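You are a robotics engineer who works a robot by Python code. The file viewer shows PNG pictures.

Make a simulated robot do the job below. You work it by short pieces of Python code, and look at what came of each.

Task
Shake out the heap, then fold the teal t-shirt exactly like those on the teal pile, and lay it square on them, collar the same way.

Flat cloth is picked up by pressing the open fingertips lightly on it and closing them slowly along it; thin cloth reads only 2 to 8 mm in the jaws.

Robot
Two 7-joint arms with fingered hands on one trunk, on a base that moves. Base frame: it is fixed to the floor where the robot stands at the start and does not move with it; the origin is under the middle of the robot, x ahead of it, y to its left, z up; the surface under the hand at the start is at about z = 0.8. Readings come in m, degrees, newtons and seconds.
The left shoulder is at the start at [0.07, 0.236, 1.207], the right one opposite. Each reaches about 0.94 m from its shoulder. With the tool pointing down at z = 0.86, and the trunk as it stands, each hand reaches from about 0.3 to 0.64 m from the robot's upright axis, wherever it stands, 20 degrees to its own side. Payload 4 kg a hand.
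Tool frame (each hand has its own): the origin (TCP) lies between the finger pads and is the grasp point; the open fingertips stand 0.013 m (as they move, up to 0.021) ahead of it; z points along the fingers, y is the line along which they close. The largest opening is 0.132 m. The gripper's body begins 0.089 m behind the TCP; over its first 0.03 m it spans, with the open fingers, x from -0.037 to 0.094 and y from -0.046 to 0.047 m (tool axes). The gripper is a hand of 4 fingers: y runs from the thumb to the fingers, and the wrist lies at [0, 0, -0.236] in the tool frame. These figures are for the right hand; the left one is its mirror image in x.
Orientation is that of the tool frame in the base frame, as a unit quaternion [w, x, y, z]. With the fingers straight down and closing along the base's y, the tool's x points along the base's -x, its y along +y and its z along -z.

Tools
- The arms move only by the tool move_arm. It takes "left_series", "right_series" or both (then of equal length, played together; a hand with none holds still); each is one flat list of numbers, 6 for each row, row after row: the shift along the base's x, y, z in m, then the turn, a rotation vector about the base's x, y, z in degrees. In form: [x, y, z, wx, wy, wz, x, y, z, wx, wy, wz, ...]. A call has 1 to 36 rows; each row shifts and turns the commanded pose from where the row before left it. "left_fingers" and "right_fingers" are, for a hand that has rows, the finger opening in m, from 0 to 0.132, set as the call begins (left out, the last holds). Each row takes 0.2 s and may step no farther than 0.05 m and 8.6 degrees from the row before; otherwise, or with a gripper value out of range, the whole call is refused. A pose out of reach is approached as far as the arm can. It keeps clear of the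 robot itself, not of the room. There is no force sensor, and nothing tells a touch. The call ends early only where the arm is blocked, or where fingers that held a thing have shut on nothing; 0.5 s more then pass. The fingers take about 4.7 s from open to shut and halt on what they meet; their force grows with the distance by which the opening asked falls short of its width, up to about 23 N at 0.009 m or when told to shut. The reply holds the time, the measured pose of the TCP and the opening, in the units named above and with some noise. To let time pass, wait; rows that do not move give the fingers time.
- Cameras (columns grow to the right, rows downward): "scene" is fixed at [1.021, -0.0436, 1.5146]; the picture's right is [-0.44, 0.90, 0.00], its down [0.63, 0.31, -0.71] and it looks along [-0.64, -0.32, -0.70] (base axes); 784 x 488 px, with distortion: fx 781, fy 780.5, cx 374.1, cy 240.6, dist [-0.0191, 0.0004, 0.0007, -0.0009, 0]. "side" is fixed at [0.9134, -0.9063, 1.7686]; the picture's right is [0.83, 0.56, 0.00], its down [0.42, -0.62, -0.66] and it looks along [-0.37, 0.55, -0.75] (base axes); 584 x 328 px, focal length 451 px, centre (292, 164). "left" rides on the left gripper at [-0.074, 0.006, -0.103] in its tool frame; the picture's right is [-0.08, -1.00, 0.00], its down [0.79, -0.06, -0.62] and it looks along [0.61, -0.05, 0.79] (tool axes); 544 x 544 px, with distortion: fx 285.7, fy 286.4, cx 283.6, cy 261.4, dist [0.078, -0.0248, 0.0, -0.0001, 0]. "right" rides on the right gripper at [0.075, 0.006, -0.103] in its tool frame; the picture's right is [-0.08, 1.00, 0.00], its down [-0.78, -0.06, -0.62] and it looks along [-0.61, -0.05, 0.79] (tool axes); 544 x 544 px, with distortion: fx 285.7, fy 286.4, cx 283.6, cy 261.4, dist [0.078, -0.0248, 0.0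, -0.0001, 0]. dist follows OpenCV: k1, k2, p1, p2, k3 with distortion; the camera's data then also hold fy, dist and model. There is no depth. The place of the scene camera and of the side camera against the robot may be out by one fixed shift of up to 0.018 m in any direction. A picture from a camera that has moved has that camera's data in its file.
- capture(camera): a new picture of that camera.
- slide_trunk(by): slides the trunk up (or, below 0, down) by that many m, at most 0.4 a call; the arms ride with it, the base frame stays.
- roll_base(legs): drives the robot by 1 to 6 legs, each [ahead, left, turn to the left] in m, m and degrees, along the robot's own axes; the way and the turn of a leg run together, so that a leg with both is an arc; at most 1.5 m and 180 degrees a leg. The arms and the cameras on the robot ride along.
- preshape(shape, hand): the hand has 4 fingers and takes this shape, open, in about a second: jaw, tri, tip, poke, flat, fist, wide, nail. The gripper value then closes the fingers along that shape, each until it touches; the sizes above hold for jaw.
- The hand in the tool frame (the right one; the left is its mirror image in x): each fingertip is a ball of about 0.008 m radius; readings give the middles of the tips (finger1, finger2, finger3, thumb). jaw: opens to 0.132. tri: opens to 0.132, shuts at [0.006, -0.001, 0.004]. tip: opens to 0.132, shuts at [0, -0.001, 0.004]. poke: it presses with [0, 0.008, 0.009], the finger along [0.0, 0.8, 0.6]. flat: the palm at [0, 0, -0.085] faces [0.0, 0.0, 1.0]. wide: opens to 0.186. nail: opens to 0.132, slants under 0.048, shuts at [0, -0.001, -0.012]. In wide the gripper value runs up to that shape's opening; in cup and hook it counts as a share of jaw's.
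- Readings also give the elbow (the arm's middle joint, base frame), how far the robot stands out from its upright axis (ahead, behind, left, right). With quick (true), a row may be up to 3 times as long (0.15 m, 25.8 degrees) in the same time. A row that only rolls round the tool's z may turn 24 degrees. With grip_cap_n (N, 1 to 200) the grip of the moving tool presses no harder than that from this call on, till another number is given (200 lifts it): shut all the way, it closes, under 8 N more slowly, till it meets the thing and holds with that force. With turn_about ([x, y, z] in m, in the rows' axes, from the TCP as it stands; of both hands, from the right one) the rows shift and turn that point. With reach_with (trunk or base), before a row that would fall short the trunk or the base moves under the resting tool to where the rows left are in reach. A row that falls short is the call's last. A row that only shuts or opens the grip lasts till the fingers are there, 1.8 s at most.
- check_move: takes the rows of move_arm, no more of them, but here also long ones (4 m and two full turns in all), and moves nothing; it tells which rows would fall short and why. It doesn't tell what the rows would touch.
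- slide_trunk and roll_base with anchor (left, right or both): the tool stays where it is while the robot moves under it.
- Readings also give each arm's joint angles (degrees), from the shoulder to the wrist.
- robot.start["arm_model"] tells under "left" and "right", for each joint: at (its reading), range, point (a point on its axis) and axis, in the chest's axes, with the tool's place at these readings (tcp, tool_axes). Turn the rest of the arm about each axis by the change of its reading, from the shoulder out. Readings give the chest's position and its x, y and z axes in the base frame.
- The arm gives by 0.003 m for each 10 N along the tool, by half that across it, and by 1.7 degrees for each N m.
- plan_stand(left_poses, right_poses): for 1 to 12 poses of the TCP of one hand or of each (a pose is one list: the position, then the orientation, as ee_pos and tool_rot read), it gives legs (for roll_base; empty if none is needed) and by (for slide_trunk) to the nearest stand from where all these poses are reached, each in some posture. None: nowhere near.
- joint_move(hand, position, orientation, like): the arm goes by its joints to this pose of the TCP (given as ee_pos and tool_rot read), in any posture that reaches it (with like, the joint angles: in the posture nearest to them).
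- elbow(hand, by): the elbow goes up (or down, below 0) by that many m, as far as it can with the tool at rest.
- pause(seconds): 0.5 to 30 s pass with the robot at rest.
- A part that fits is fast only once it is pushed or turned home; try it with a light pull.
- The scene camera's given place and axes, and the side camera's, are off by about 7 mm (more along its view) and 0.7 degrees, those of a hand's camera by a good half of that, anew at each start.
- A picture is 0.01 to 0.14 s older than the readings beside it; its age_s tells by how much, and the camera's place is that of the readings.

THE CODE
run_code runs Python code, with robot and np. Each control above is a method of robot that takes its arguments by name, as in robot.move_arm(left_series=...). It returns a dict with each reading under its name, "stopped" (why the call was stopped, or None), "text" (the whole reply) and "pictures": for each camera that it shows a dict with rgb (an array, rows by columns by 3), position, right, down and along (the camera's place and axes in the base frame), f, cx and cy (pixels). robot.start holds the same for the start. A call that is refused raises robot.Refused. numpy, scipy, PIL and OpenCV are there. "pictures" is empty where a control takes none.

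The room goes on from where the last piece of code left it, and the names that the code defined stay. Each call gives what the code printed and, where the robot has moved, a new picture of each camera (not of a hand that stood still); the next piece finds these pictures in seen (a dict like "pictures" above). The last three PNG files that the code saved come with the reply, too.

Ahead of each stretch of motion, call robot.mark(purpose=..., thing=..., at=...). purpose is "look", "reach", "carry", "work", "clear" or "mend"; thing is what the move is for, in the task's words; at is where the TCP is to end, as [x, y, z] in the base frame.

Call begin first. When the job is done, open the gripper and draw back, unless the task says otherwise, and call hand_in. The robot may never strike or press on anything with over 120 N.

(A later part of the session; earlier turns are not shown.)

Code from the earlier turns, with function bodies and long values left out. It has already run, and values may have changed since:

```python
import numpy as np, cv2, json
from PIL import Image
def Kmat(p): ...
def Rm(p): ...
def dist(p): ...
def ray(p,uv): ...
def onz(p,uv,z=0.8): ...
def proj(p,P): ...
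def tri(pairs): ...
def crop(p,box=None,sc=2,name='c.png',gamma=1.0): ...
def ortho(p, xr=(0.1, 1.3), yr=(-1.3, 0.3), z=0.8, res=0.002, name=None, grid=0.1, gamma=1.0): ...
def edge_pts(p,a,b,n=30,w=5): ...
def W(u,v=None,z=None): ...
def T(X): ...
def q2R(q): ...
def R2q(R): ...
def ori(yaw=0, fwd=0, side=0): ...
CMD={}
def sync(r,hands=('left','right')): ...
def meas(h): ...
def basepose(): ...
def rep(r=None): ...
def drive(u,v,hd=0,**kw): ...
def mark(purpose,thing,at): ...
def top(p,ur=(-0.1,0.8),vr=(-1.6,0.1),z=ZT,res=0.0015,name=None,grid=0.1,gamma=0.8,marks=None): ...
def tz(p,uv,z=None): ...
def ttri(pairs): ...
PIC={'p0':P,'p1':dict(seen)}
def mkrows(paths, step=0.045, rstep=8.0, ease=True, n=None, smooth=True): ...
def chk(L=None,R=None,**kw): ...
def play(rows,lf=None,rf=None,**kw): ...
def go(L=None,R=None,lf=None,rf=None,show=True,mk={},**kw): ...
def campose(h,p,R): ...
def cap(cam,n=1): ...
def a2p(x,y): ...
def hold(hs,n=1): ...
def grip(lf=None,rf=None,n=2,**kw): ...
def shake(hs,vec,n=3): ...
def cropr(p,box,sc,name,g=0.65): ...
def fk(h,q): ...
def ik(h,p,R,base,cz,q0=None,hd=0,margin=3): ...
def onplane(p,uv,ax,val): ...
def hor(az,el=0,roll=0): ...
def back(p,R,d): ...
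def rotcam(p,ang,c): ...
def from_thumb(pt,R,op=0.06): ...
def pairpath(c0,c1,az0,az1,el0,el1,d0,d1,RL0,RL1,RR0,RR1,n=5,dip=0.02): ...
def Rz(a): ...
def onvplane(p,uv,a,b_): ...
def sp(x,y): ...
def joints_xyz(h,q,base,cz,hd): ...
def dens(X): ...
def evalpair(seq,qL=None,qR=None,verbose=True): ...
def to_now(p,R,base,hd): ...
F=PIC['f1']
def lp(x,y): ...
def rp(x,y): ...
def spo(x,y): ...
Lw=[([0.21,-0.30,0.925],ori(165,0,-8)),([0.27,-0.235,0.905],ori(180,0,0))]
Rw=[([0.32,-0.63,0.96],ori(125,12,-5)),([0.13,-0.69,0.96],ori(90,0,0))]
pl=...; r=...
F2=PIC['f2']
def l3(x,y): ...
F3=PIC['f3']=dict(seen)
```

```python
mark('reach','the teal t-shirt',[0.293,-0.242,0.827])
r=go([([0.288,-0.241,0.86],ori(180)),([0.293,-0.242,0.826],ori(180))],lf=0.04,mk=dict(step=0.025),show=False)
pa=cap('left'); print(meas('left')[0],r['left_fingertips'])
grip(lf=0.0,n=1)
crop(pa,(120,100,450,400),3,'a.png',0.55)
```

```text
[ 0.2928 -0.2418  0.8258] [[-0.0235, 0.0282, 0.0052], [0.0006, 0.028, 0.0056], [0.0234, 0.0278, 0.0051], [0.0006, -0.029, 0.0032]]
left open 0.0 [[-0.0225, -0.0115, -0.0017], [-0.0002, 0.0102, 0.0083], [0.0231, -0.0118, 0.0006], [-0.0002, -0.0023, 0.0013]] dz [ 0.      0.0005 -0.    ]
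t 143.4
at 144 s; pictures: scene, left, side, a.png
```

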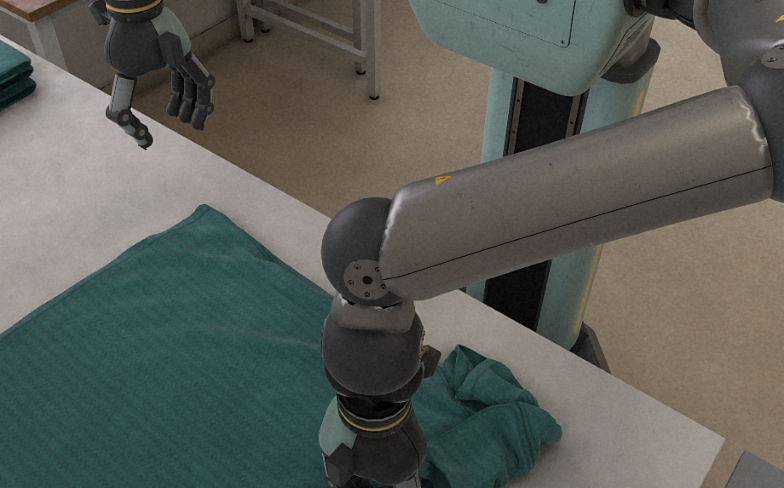

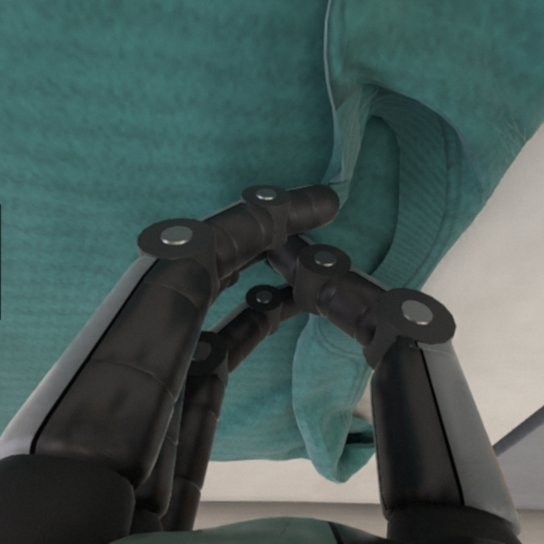

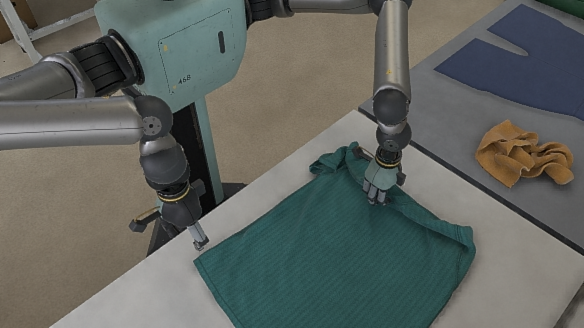

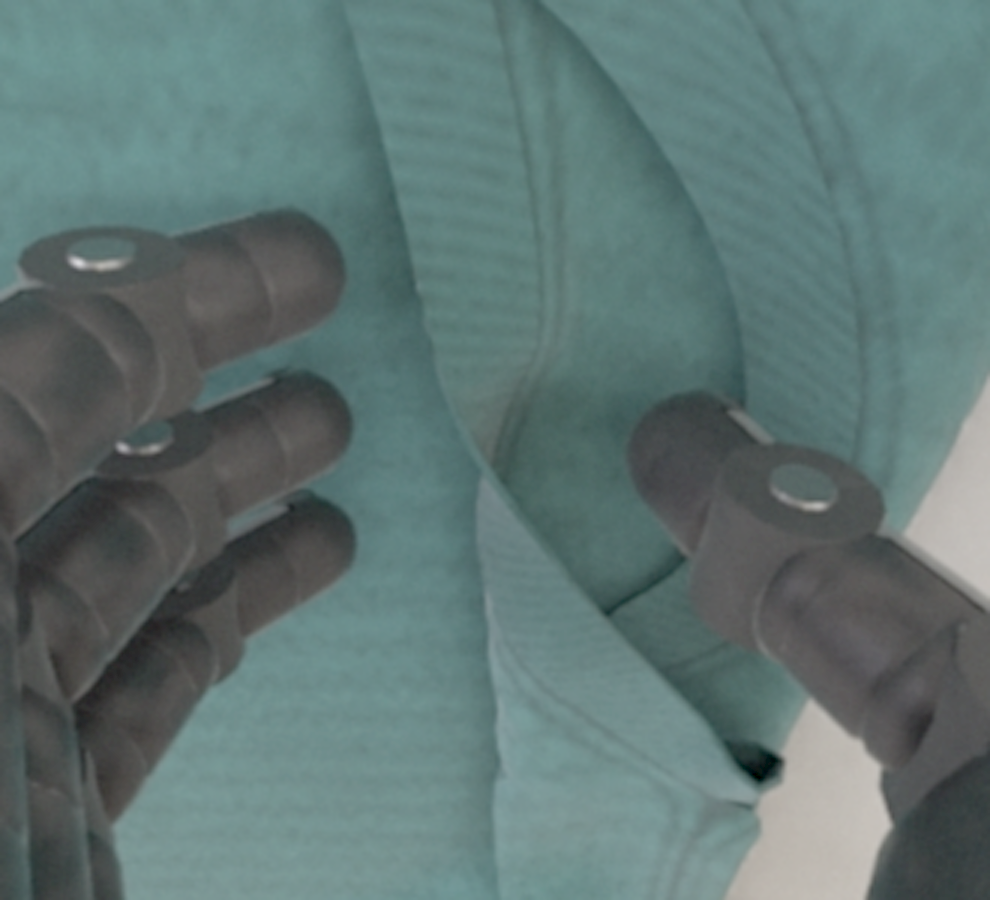

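```python
Lw=[([0.296,-0.222,0.852],ori(180,0,-5)),([0.304,-0.175,0.872],ori(180,0,-15)),([0.312,-0.132,0.862],ori(180,0,-25)),([0.316,-0.118,0.842],ori(180,0,-30))]
r=chk(Lw,None,step=0.02)
if 'every row is in reach' in r['text']:
    mark('work','the teal t-shirt',Lw[-1][0]); r=go(Lw,mk=dict(step=0.02))
    top(cap('side',3),(-0.02,0.66),(-0.85,-0.0),0.808,0.0008,'a.png',0.1,0.65)
```

```text
9 rows: every row is in reach
left fingertips at the last pose, as now bent (base frame): [[0.74, -0.073, 0.837], [0.757, -0.1, 0.84], [0.785, -0.082, 0.836], [0.76, -0.086, 0.84]]
t 146.6 stopped None base (array([-0.2912, -0.4211]), np.float64(-0.25)) chest z 1.169
left [ 0.3166 -0.1185  0.8422] z [ 0.   -0.5  -0.87] y [-0.   -0.87  0.5 ] open 0.0 q [101.7, 50.4, -119.8, 75.7, -55.4, 38.4, 32.5] elb [0.03 0.06 1.2 ]
right [ 0.1296 -0.6902  0.9605] z [ 0.  0. -1.] y [-1. -0. -0.] open 0.0451 q [133.7, 53.6, -122.6, 128.7, -77.8, 21.5, -20.1] elb [-0.04 -0.92  1.31]
at 147 s; pictures: scene, left, side, a.png
```

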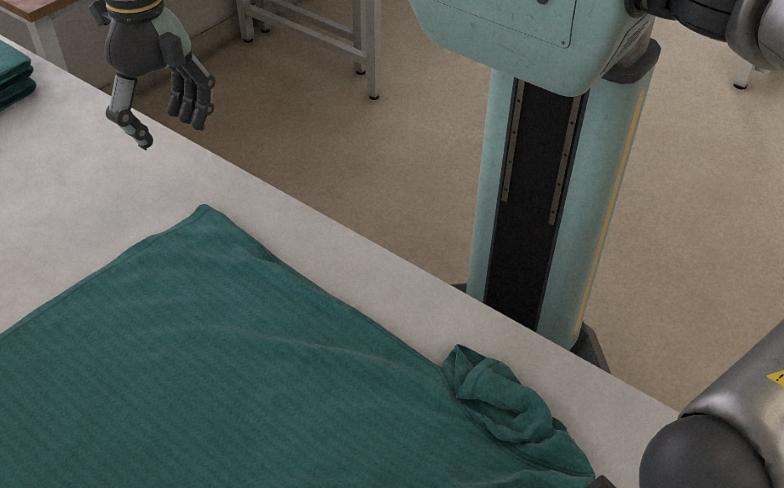

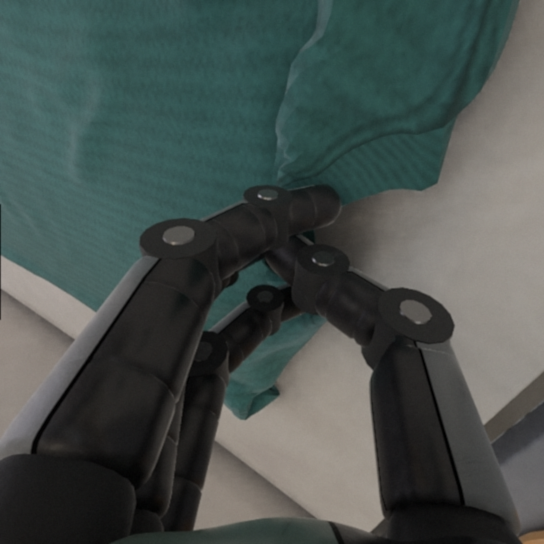

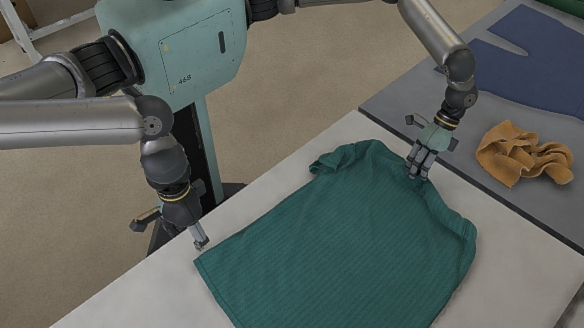

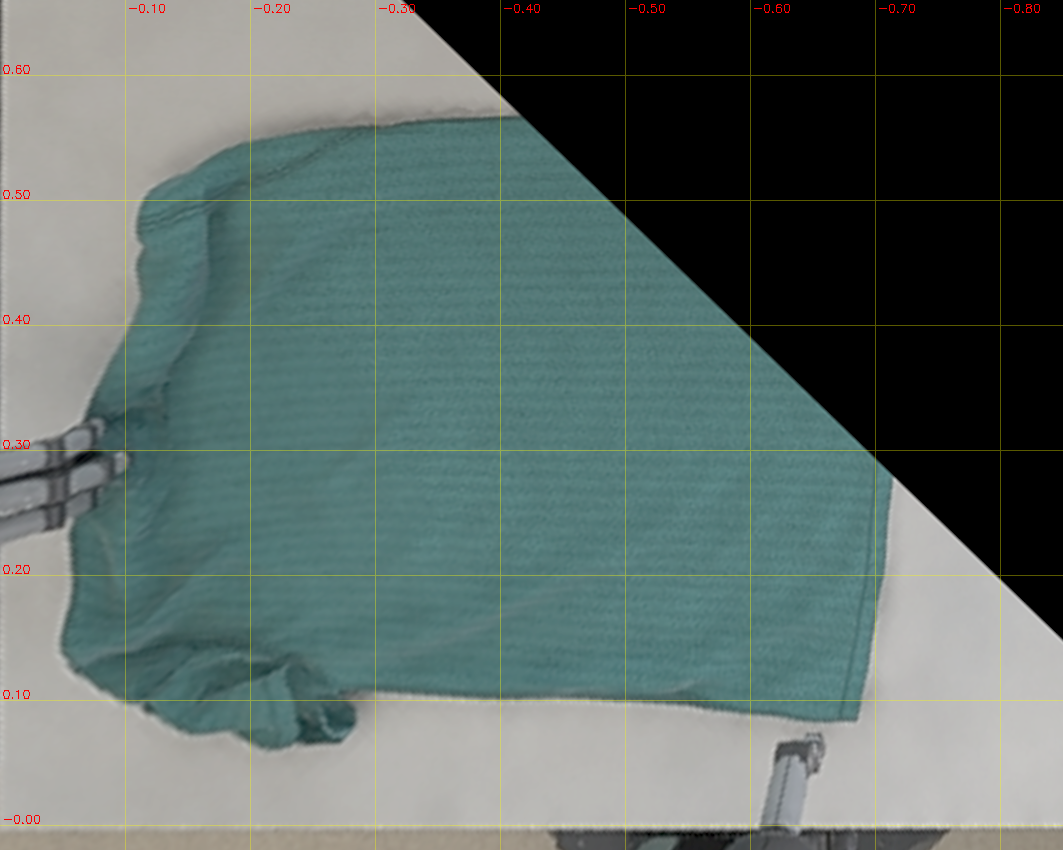

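```python
r=go([([0.324,-0.100,0.835],ori(180,0,-30)),([0.326,-0.096,0.824],ori(180,0,-30))],mk=dict(step=0.012),show=False)
mark('clear','the teal t-shirt',[0.31,-0.07,0.89])
grip(lf=0.03,n=1)
Lw=[([0.324,-0.085,0.845],ori(180,0,-28)),([0.29,-0.09,0.90],ori(180,0,-18)),([0.11,-0.20,0.92],ori(180,0,0))]
r=chk(Lw,None,step=0.03)
if 'every row is in reach' in r['text']:
    r=go(Lw,lf=0.045,mk=dict(step=0.03))
    pd=cap('side',3); pl=cap('left',3)
    top(pd,(-0.02,0.66),(-0.85,-0.0),0.808,0.0008,'a.png',0.1,0.65); crop(pl,(120,40,480,460),2.8,'b.png',0.55)
```

```text
left open 0.0296 [[-0.0231, 0.0218, 0.0056], [0.0001, 0.0225, 0.0052], [0.0231, 0.0226, 0.0052], [0.0001, -0.0258, 0.0039]] dz [ 0.0001 -0.0003  0.0003]
t 148.8
13 rows: every row is in reach
left fingertips at the last pose, as now bent (base frame): [[0.514, -0.143, 0.915], [0.537, -0.147, 0.915], [0.559, -0.152, 0.915], [0.547, -0.101, 0.916]]
t 152.1 stopped None base (array([-0.2912, -0.4211]), np.float64(-0.25)) chest z 1.1693
left [ 0.1106 -0.2005  0.9202] z [ 0.  0. -1.] y [-0. -1. -0.] open 0.044 q [127.0, 47.6, -120.9, 133.9, -71.9, 15.5, 82.4] elb [-0.    0.05  1.31]
right [ 0.1298 -0.6907  0.9603] z [ 0.  0. -1.] y [-1. -0. -0.] open 0.0451 q [133.6, 53.5, -122.6, 128.6, -77.7, 21.4, -20.2] elb [-0.04 -0.92  1.31]
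at 152 s; pictures: scene, left, side, a.png, b.png
```

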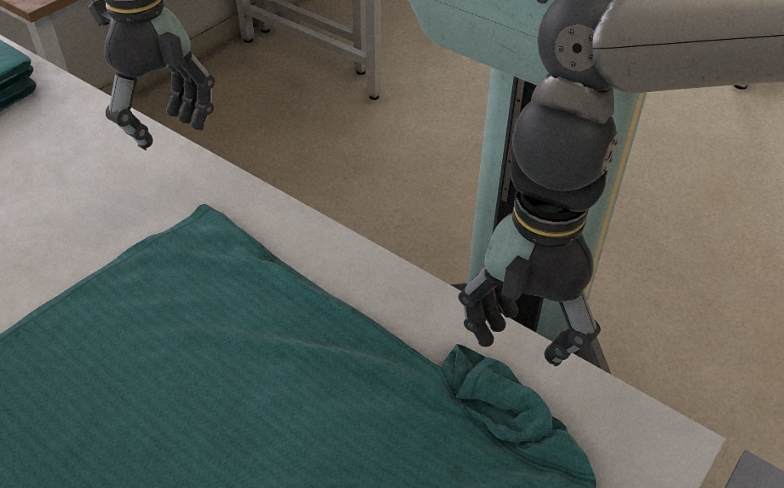

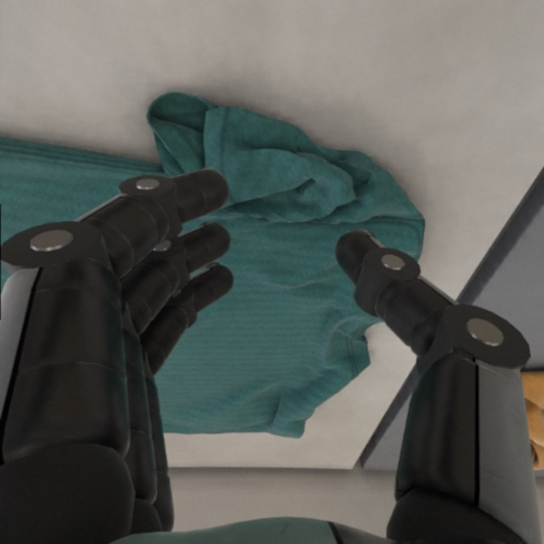

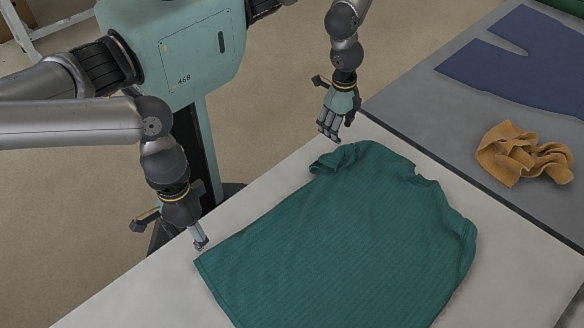

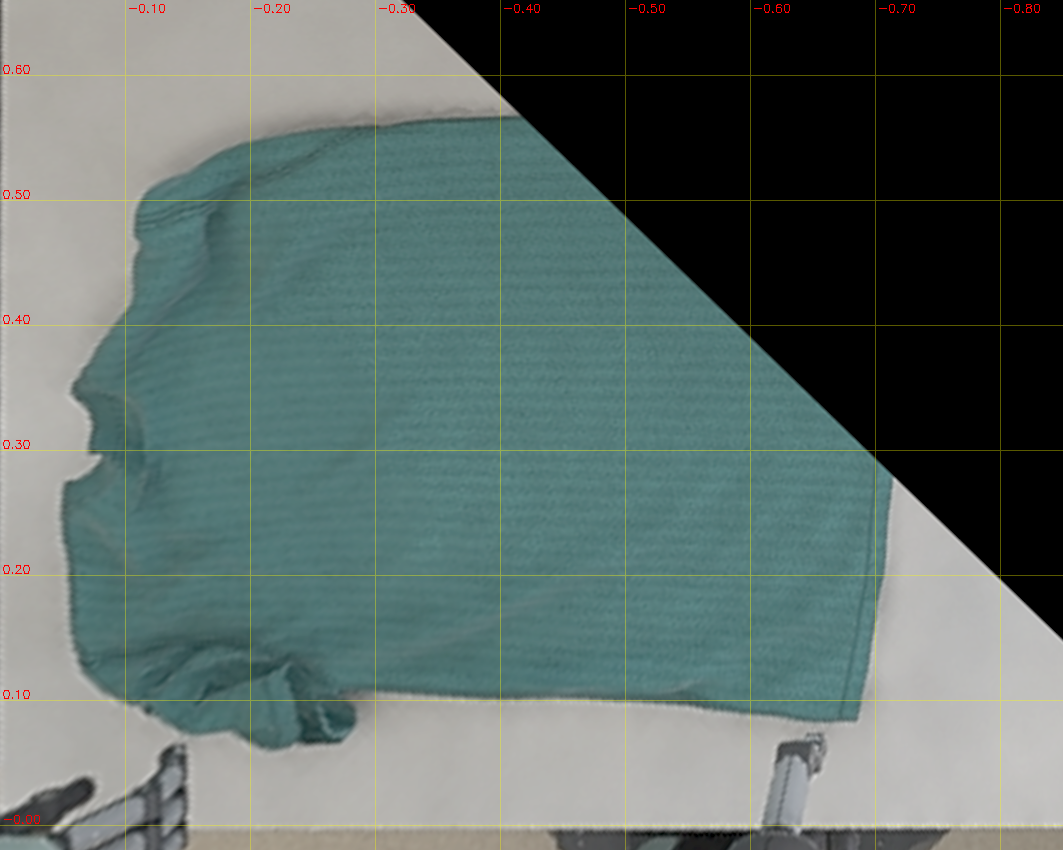

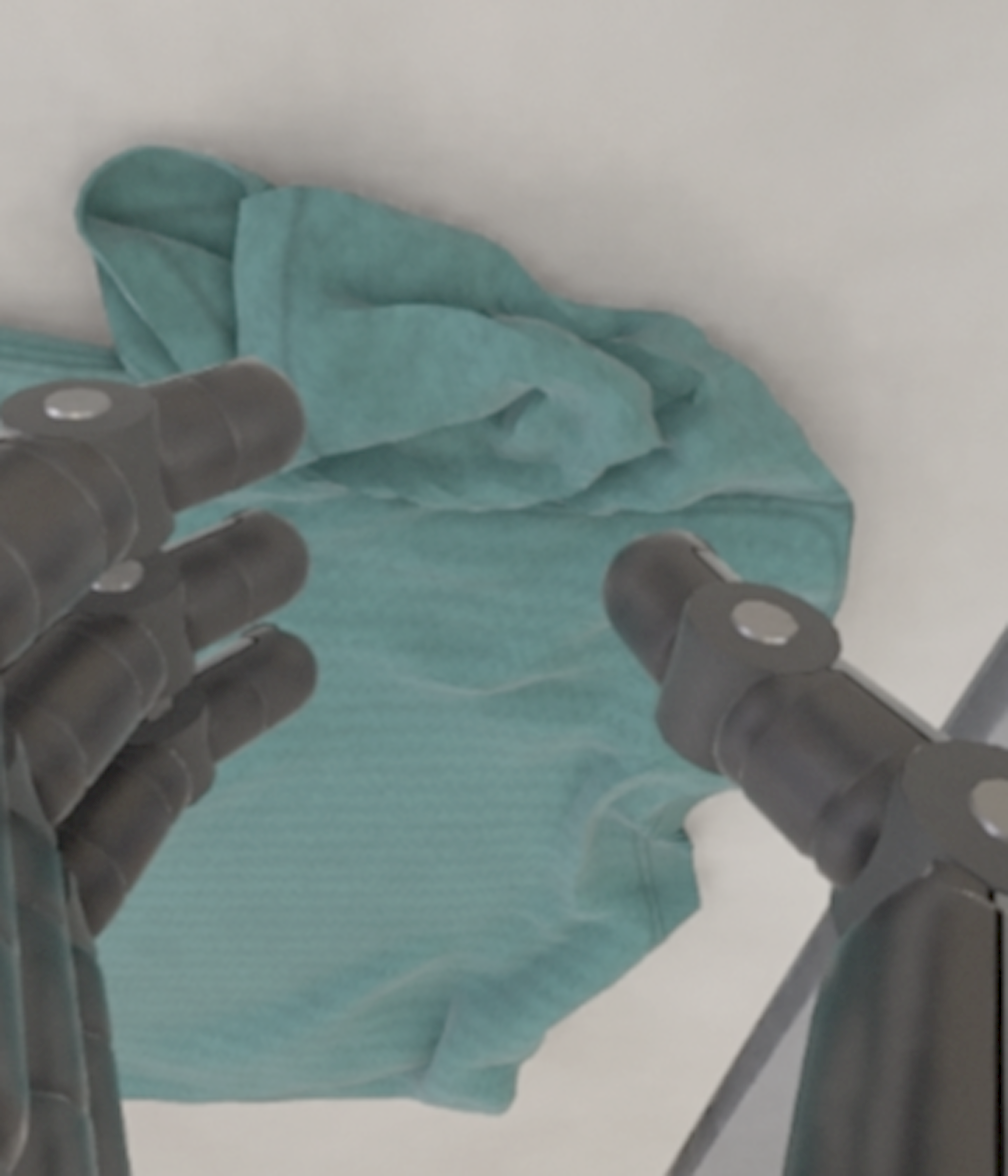

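```python
PIC['f4']=dict(left=pl,side=pd,scene=seen['scene'])
print('cuff outer',ttri([(pl,l3(242,200)),(F['left'],lp(238,128)),(seen['scene'],(488,358))]))
print('B',ttri([(pl,l3(852,503)),(seen['scene'],(594,481))]))
print(tz(pl,[l3(305,465),l3(300,450),l3(545,392),l3(662,445)],0.83))
mark('reach','the teal t-shirt',[0.128,-0.238,0.83])
r=go([([0.122,-0.228,0.875],ori(180)),([0.127,-0.238,0.832],ori(180))],lf=0.04,mk=dict(step=0.025),show=False)
pa=cap('left'); crop(pa,(120,100,450,400),3,'a.png',0.55); print(meas('left')[0])
```

```text
cuff outer (array([ 0.0791, -0.2466,  0.8257]), array([0.0036, 0.001 , 0.0032]))
B (array([ 0.1416, -0.0861,  0.8251]), array([0.002, 0.002]))
[[ 0.1388 -0.2389  0.83  ]
 [ 0.1346 -0.24    0.83  ]
 [ 0.1142 -0.1784  0.83  ]
 [ 0.1262 -0.146   0.83  ]]
[ 0.1269 -0.238   0.8327]
at 154 s; pictures: scene, left, side, a.png
```

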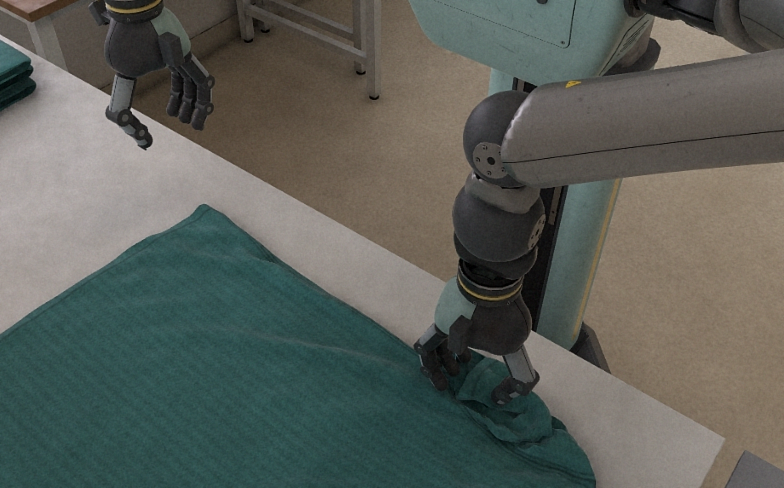

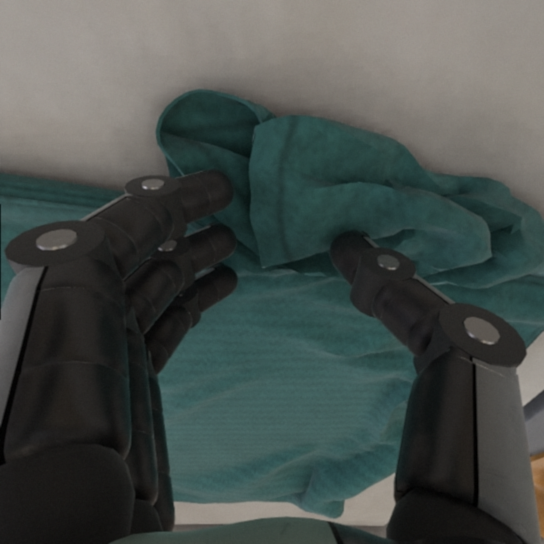

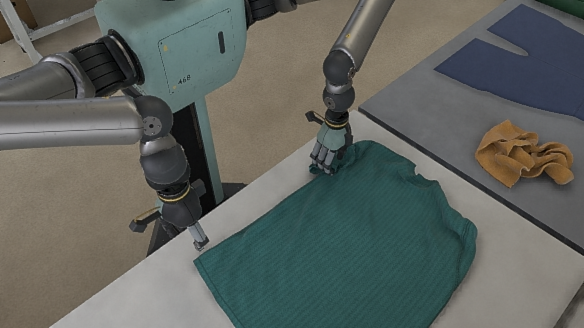

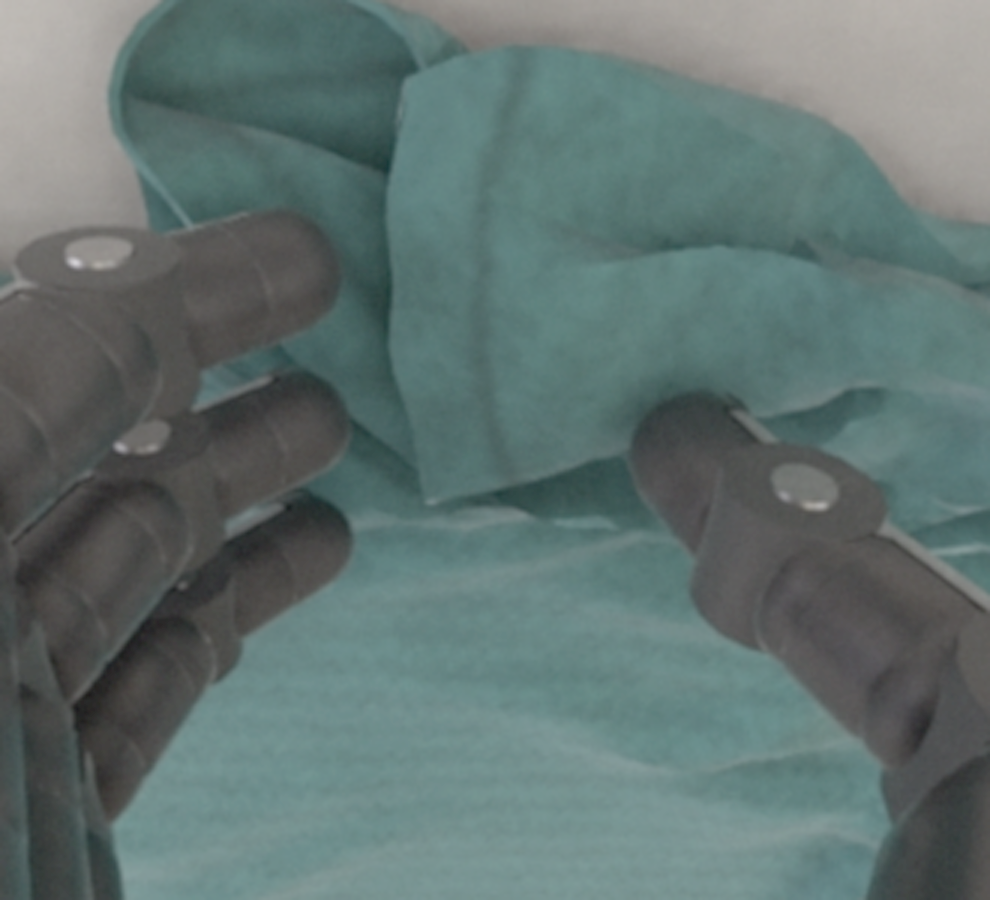

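```python
r=go([([0.122,-0.238,0.828],ori(180))],show=False)
grip(lf=0.0,n=1); pa=cap('left'); crop(pa,(120,60,450,400),2.5,'a.png',0.55)
Lw=[([0.112,-0.23,0.87],ori(180,-5)),([0.075,-0.205,0.895],ori(175,-15)),([0.035,-0.18,0.88],ori(170,-25))]
r=chk(Lw,None,step=0.02)
if 'every row is in reach' in r['text']:
    mark('work','the teal t-shirt',Lw[-1][0]); r=go(Lw,mk=dict(step=0.02))
    top(cap('side',3),(-0.1,0.66),(-0.85,-0.0),0.808,0.0008,'b.png',0.1,0.65)
```

```text
left open 0.0 [[-0.0224, -0.0104, -0.0005], [0.0, 0.0134, 0.0094], [0.0232, -0.0118, -0.0018], [-0.0002, -0.0012, 0.0004]] dz [-0.0002  0.0002  0.0001]
t 157.7
9 rows: every row is in reach
left fingertips at the last pose, as now bent (base frame): [[0.457, -0.072, 0.89], [0.464, -0.101, 0.873], [0.496, -0.087, 0.871], [0.473, -0.089, 0.88]]
t 160.0 stopped None base (array([-0.2912, -0.4211]), np.float64(-0.25)) chest z 1.1684
left [ 0.0348 -0.1795  0.8808] z [-0.43 -0.   -0.9 ] y [-0.16 -0.98  0.08] open 0.0 q [119.1, 46.4, -126.3, 126.9, -74.0, 31.7, 63.5] elb [0.02 0.05 1.28]
right [ 0.1296 -0.6905  0.9604] z [ 0.  0. -1.] y [-1. -0. -0.] open 0.0451 q [133.7, 53.6, -122.6, 128.6, -77.8, 21.5, -20.2] elb [-0.04 -0.92  1.31]
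at 160 s; pictures: scene, left, side, a.png, b.png
```

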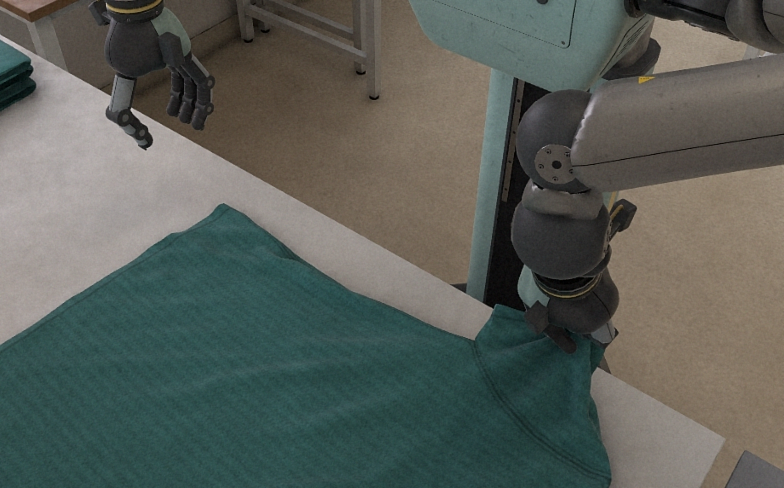

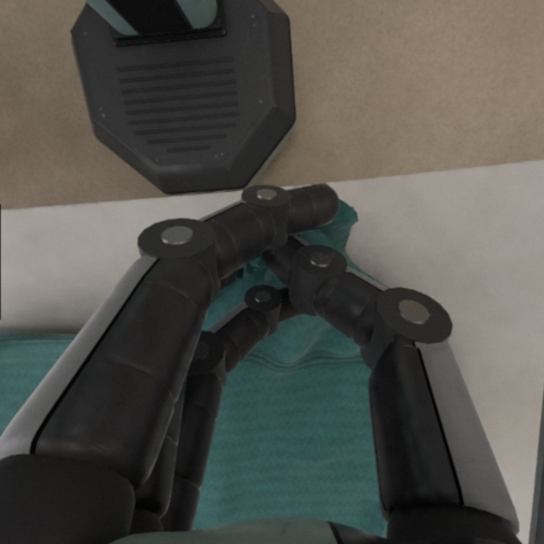

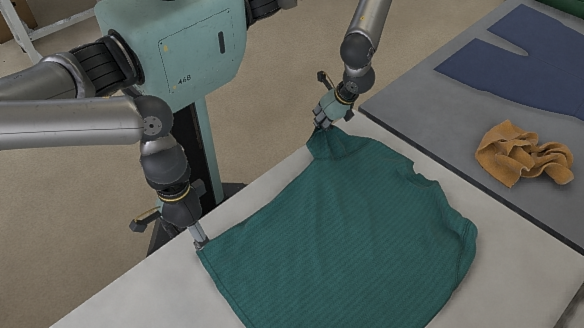

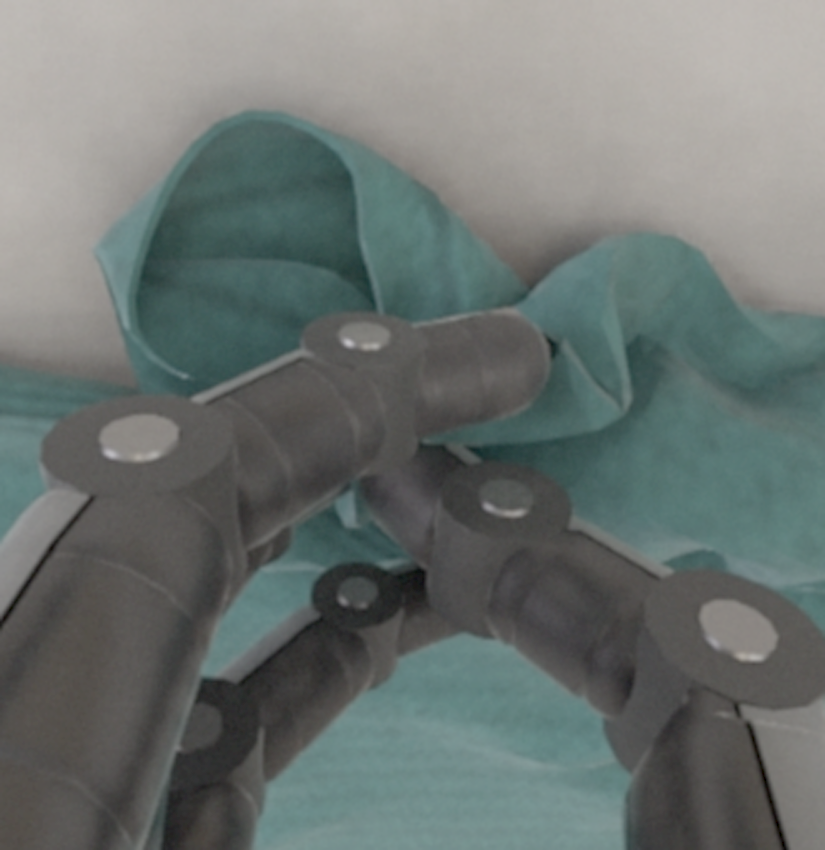

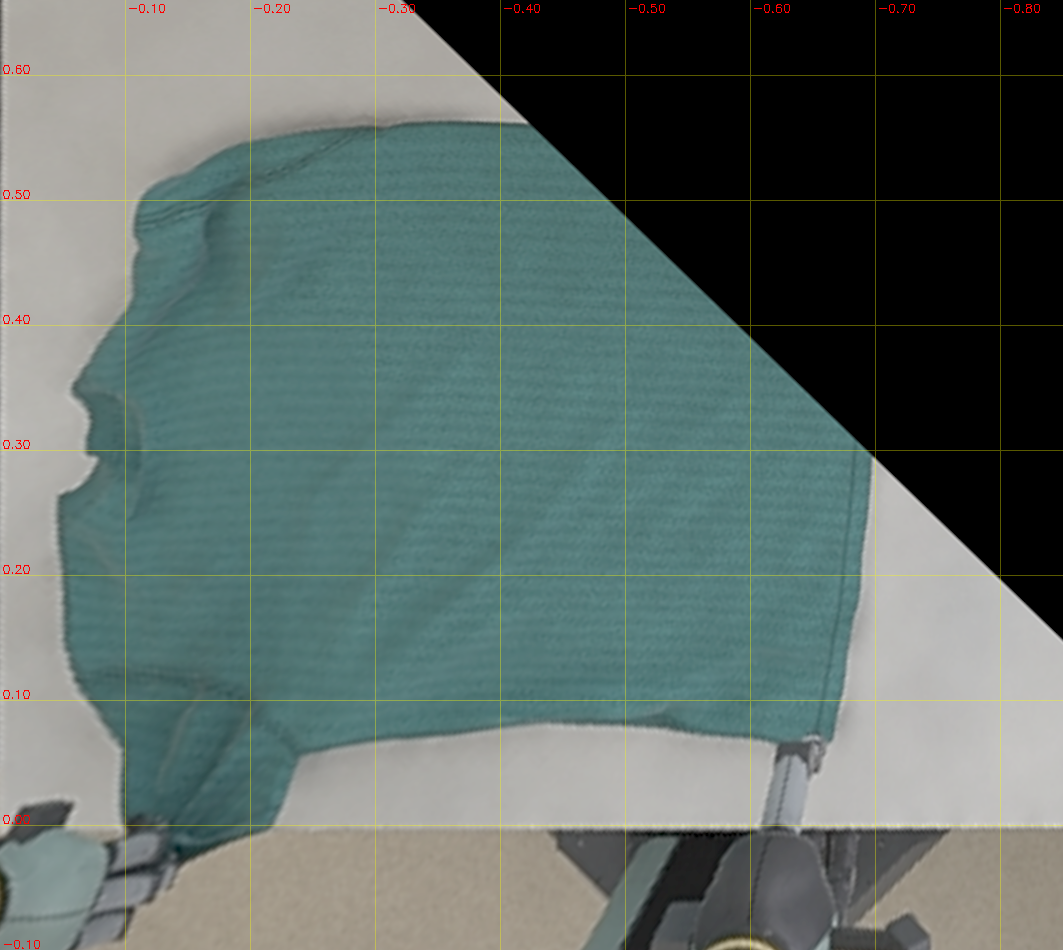

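```python
pr=cap('right',2); crop(pr,(150,60,450,330),3,'a.png',0.6)
top(pr,(0.0,0.3),(-0.78,-0.5),0.807,0.0005,'b.png',0.05,0.6)
ims=[top(p,(-0.02,0.45),(-1.45,-1.05),0.848,0.0009,None,0.05,0.6) for p in (PIC['s2']['left'],PIC['p2']['right'],PIC['p1']['right'])]
Image.fromarray(np.hstack(ims)).save('c.png')
```

```text
at 160 s; pictures: a.png, b.png, c.png
```

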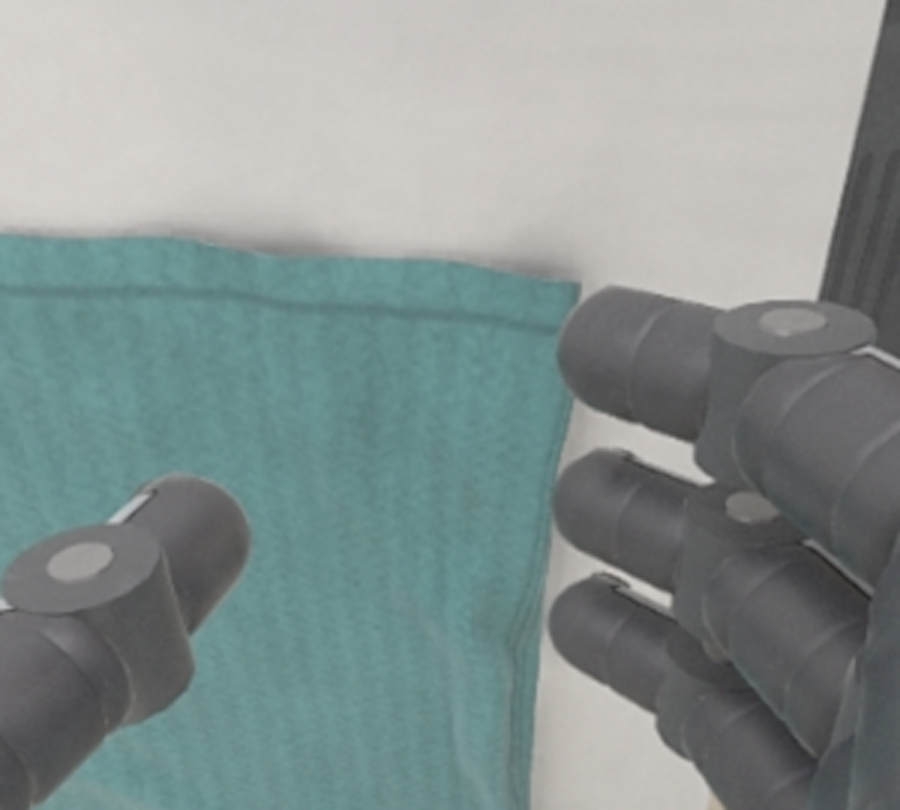

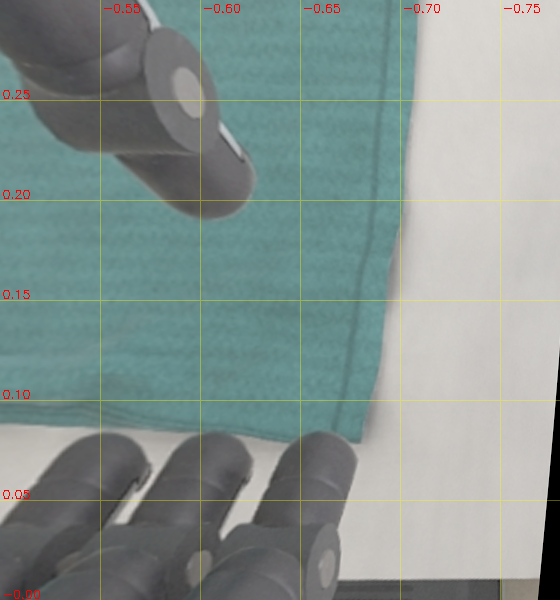

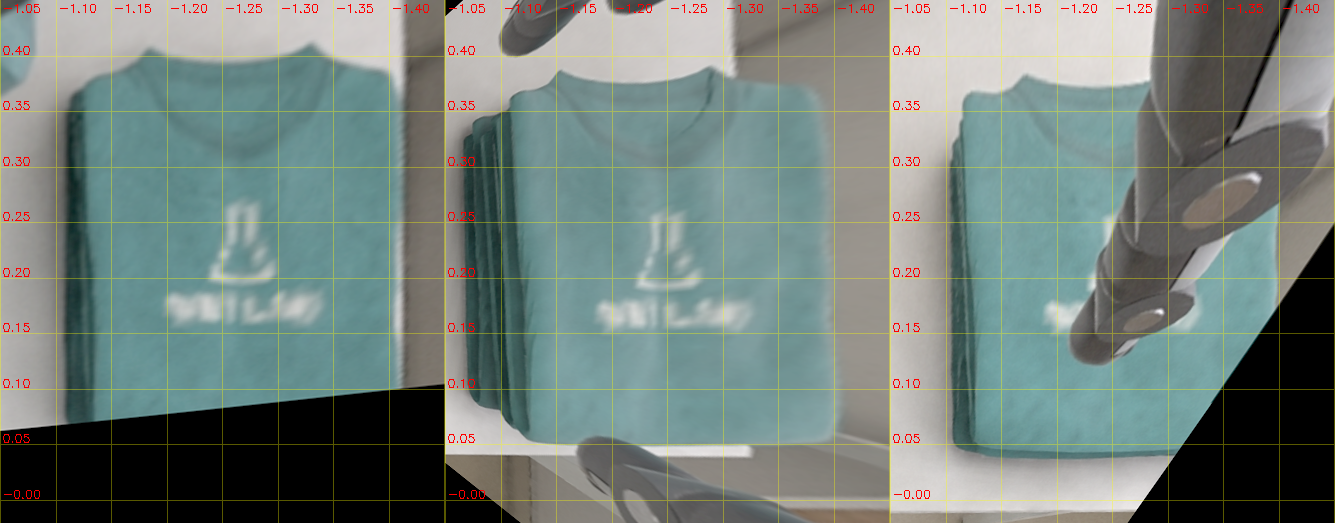

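```python
mark('reach','the teal t-shirt',[0.102,-0.648,0.816])
r=go(None,[([0.108,-0.655,0.87],ori(90)),([0.102,-0.648,0.826],ori(90))],rf=0.04,mk=dict(step=0.03),show=False)
print(meas('right')[0]-CMD['right'][0],r['right_fingertips'])
for z in (0.820,0.816):
    r=go(None,[([0.102,-0.648,z],ori(90))],show=False); print(z,meas('right')[0]-CMD['right'][0],r['right_fingertips'])
pa=cap('right'); crop(pa,(150,60,450,330),3,'a.png',0.6)
```

```text
[ 0.0002 -0.0003  0.0007] [[0.0237, 0.0275, 0.0047], [0.0003, 0.0274, 0.0044], [-0.0227, 0.0281, 0.0053], [0.0003, -0.0289, 0.004]]
0.82 [ 0.0005 -0.0001  0.0004] [[0.0237, 0.0275, 0.0047], [0.0003, 0.0274, 0.0044], [-0.0227, 0.0281, 0.0053], [0.0003, -0.0289, 0.004]]
0.816 [-0.     -0.0002  0.0009] [[0.0237, 0.0275, 0.0047], [0.0003, 0.0274, 0.0044], [-0.0227, 0.0281, 0.0053], [0.0003, -0.0289, 0.004]]
at 164 s; pictures: scene, right, side, a.png
```

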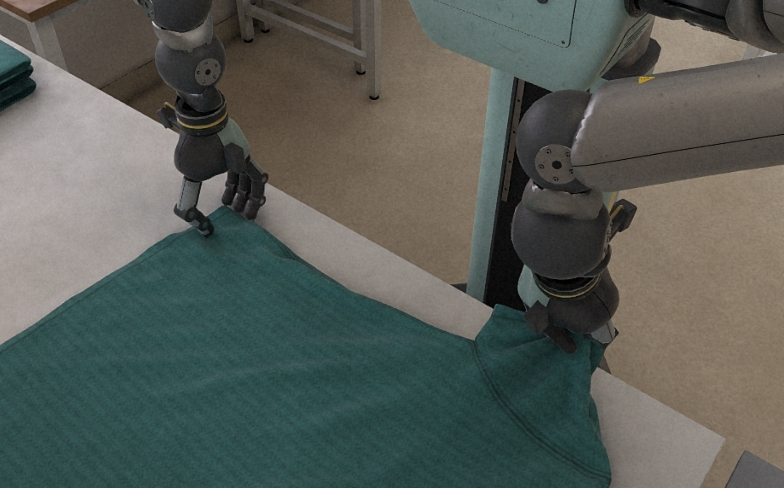

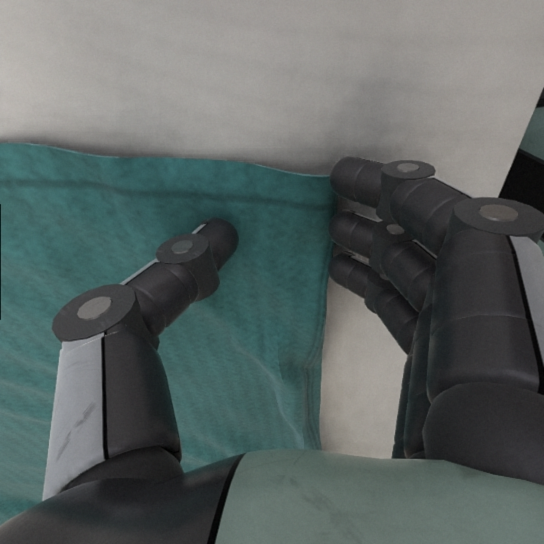

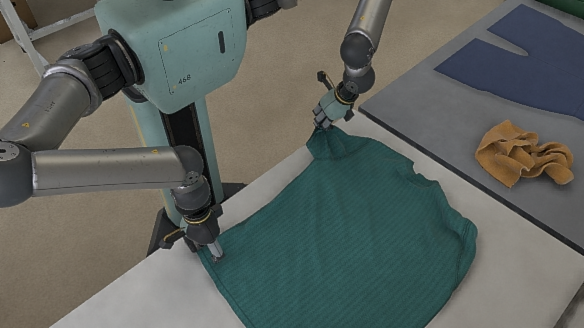

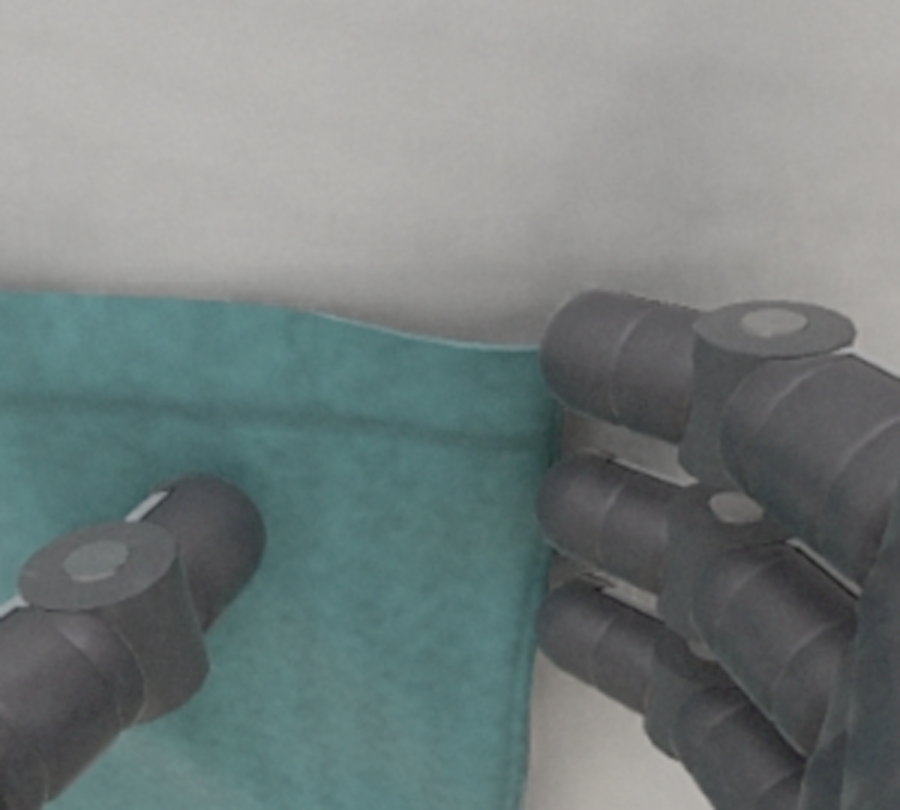

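```python
def touch(h,z1,dz=0.003,thr=0.0014):
    p,R=CMD[h]; z=p[2]
    while z>z1+1e-6:
        z=max(z-dz,z1); r=go(**{h[0].upper():[([p[0],p[1],z],R)]},show=False)
        e=meas(h)[0]-CMD[h][0]; ft=np.array(r[h+'_fingertips']); print(h,round(z,4),e,ft[:,2],ft[:,1])
        if e[2]>thr: break
touch('right',0.807)
pa=cap('right'); crop(pa,(150,60,450,330),3,'a.png',0.6)
```

```text
right 0.813 [0.0004 0.0001 0.001 ] [0.0047 0.0044 0.0053 0.004 ] [ 0.0275  0.0274  0.0281 -0.0289]
right 0.81 [0.0008 0.0001 0.0031] [0.0047 0.0044 0.0053 0.0031] [ 0.0275  0.0274  0.0281 -0.0303]
at 165 s; pictures: scene, right, side, a.png
```

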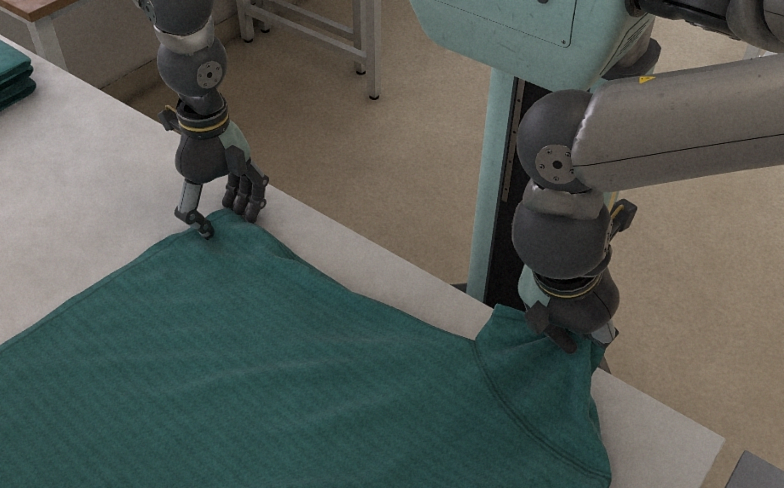

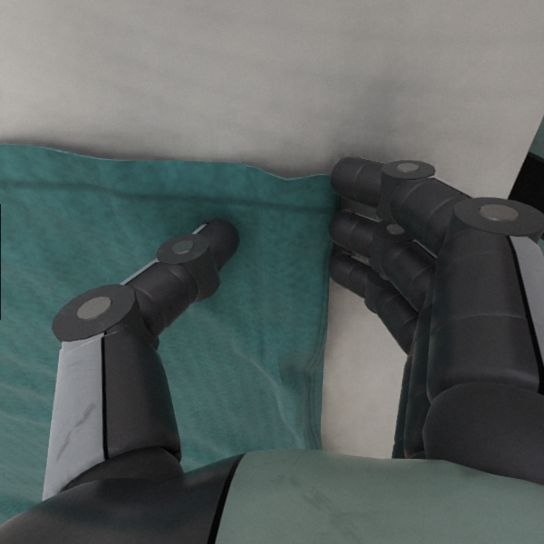

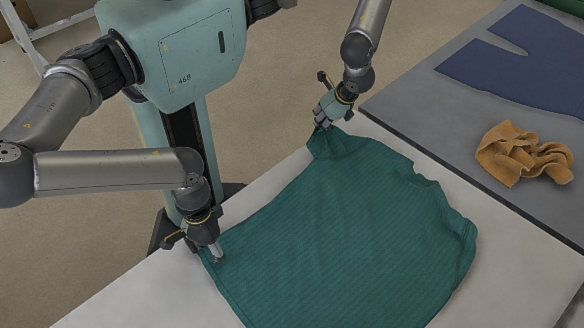

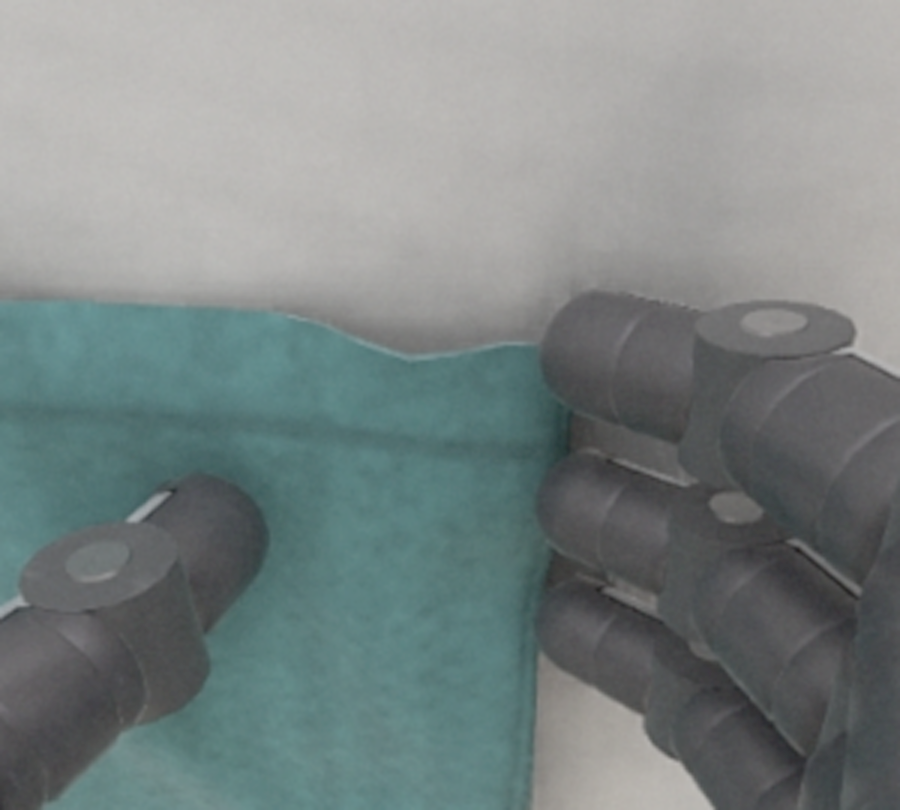

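```python
go(None,[([0.102,-0.648,0.8115],ori(90))],show=False)
r=grip(rf=0.0,n=1)
pa=cap('right'); crop(pa,(130,60,450,380),3,'a.png',0.6)
```

```text
right open 0.0 [[0.0227, -0.0055, 0.0011], [-0.0001, 0.0083, 0.0065], [-0.0234, 0.0004, 0.0038], [-0.0001, -0.0103, 0.0025]] dz [0.0012 0.0007 0.0025]
t 168.6
at 169 s; pictures: scene, right, side, a.png
```

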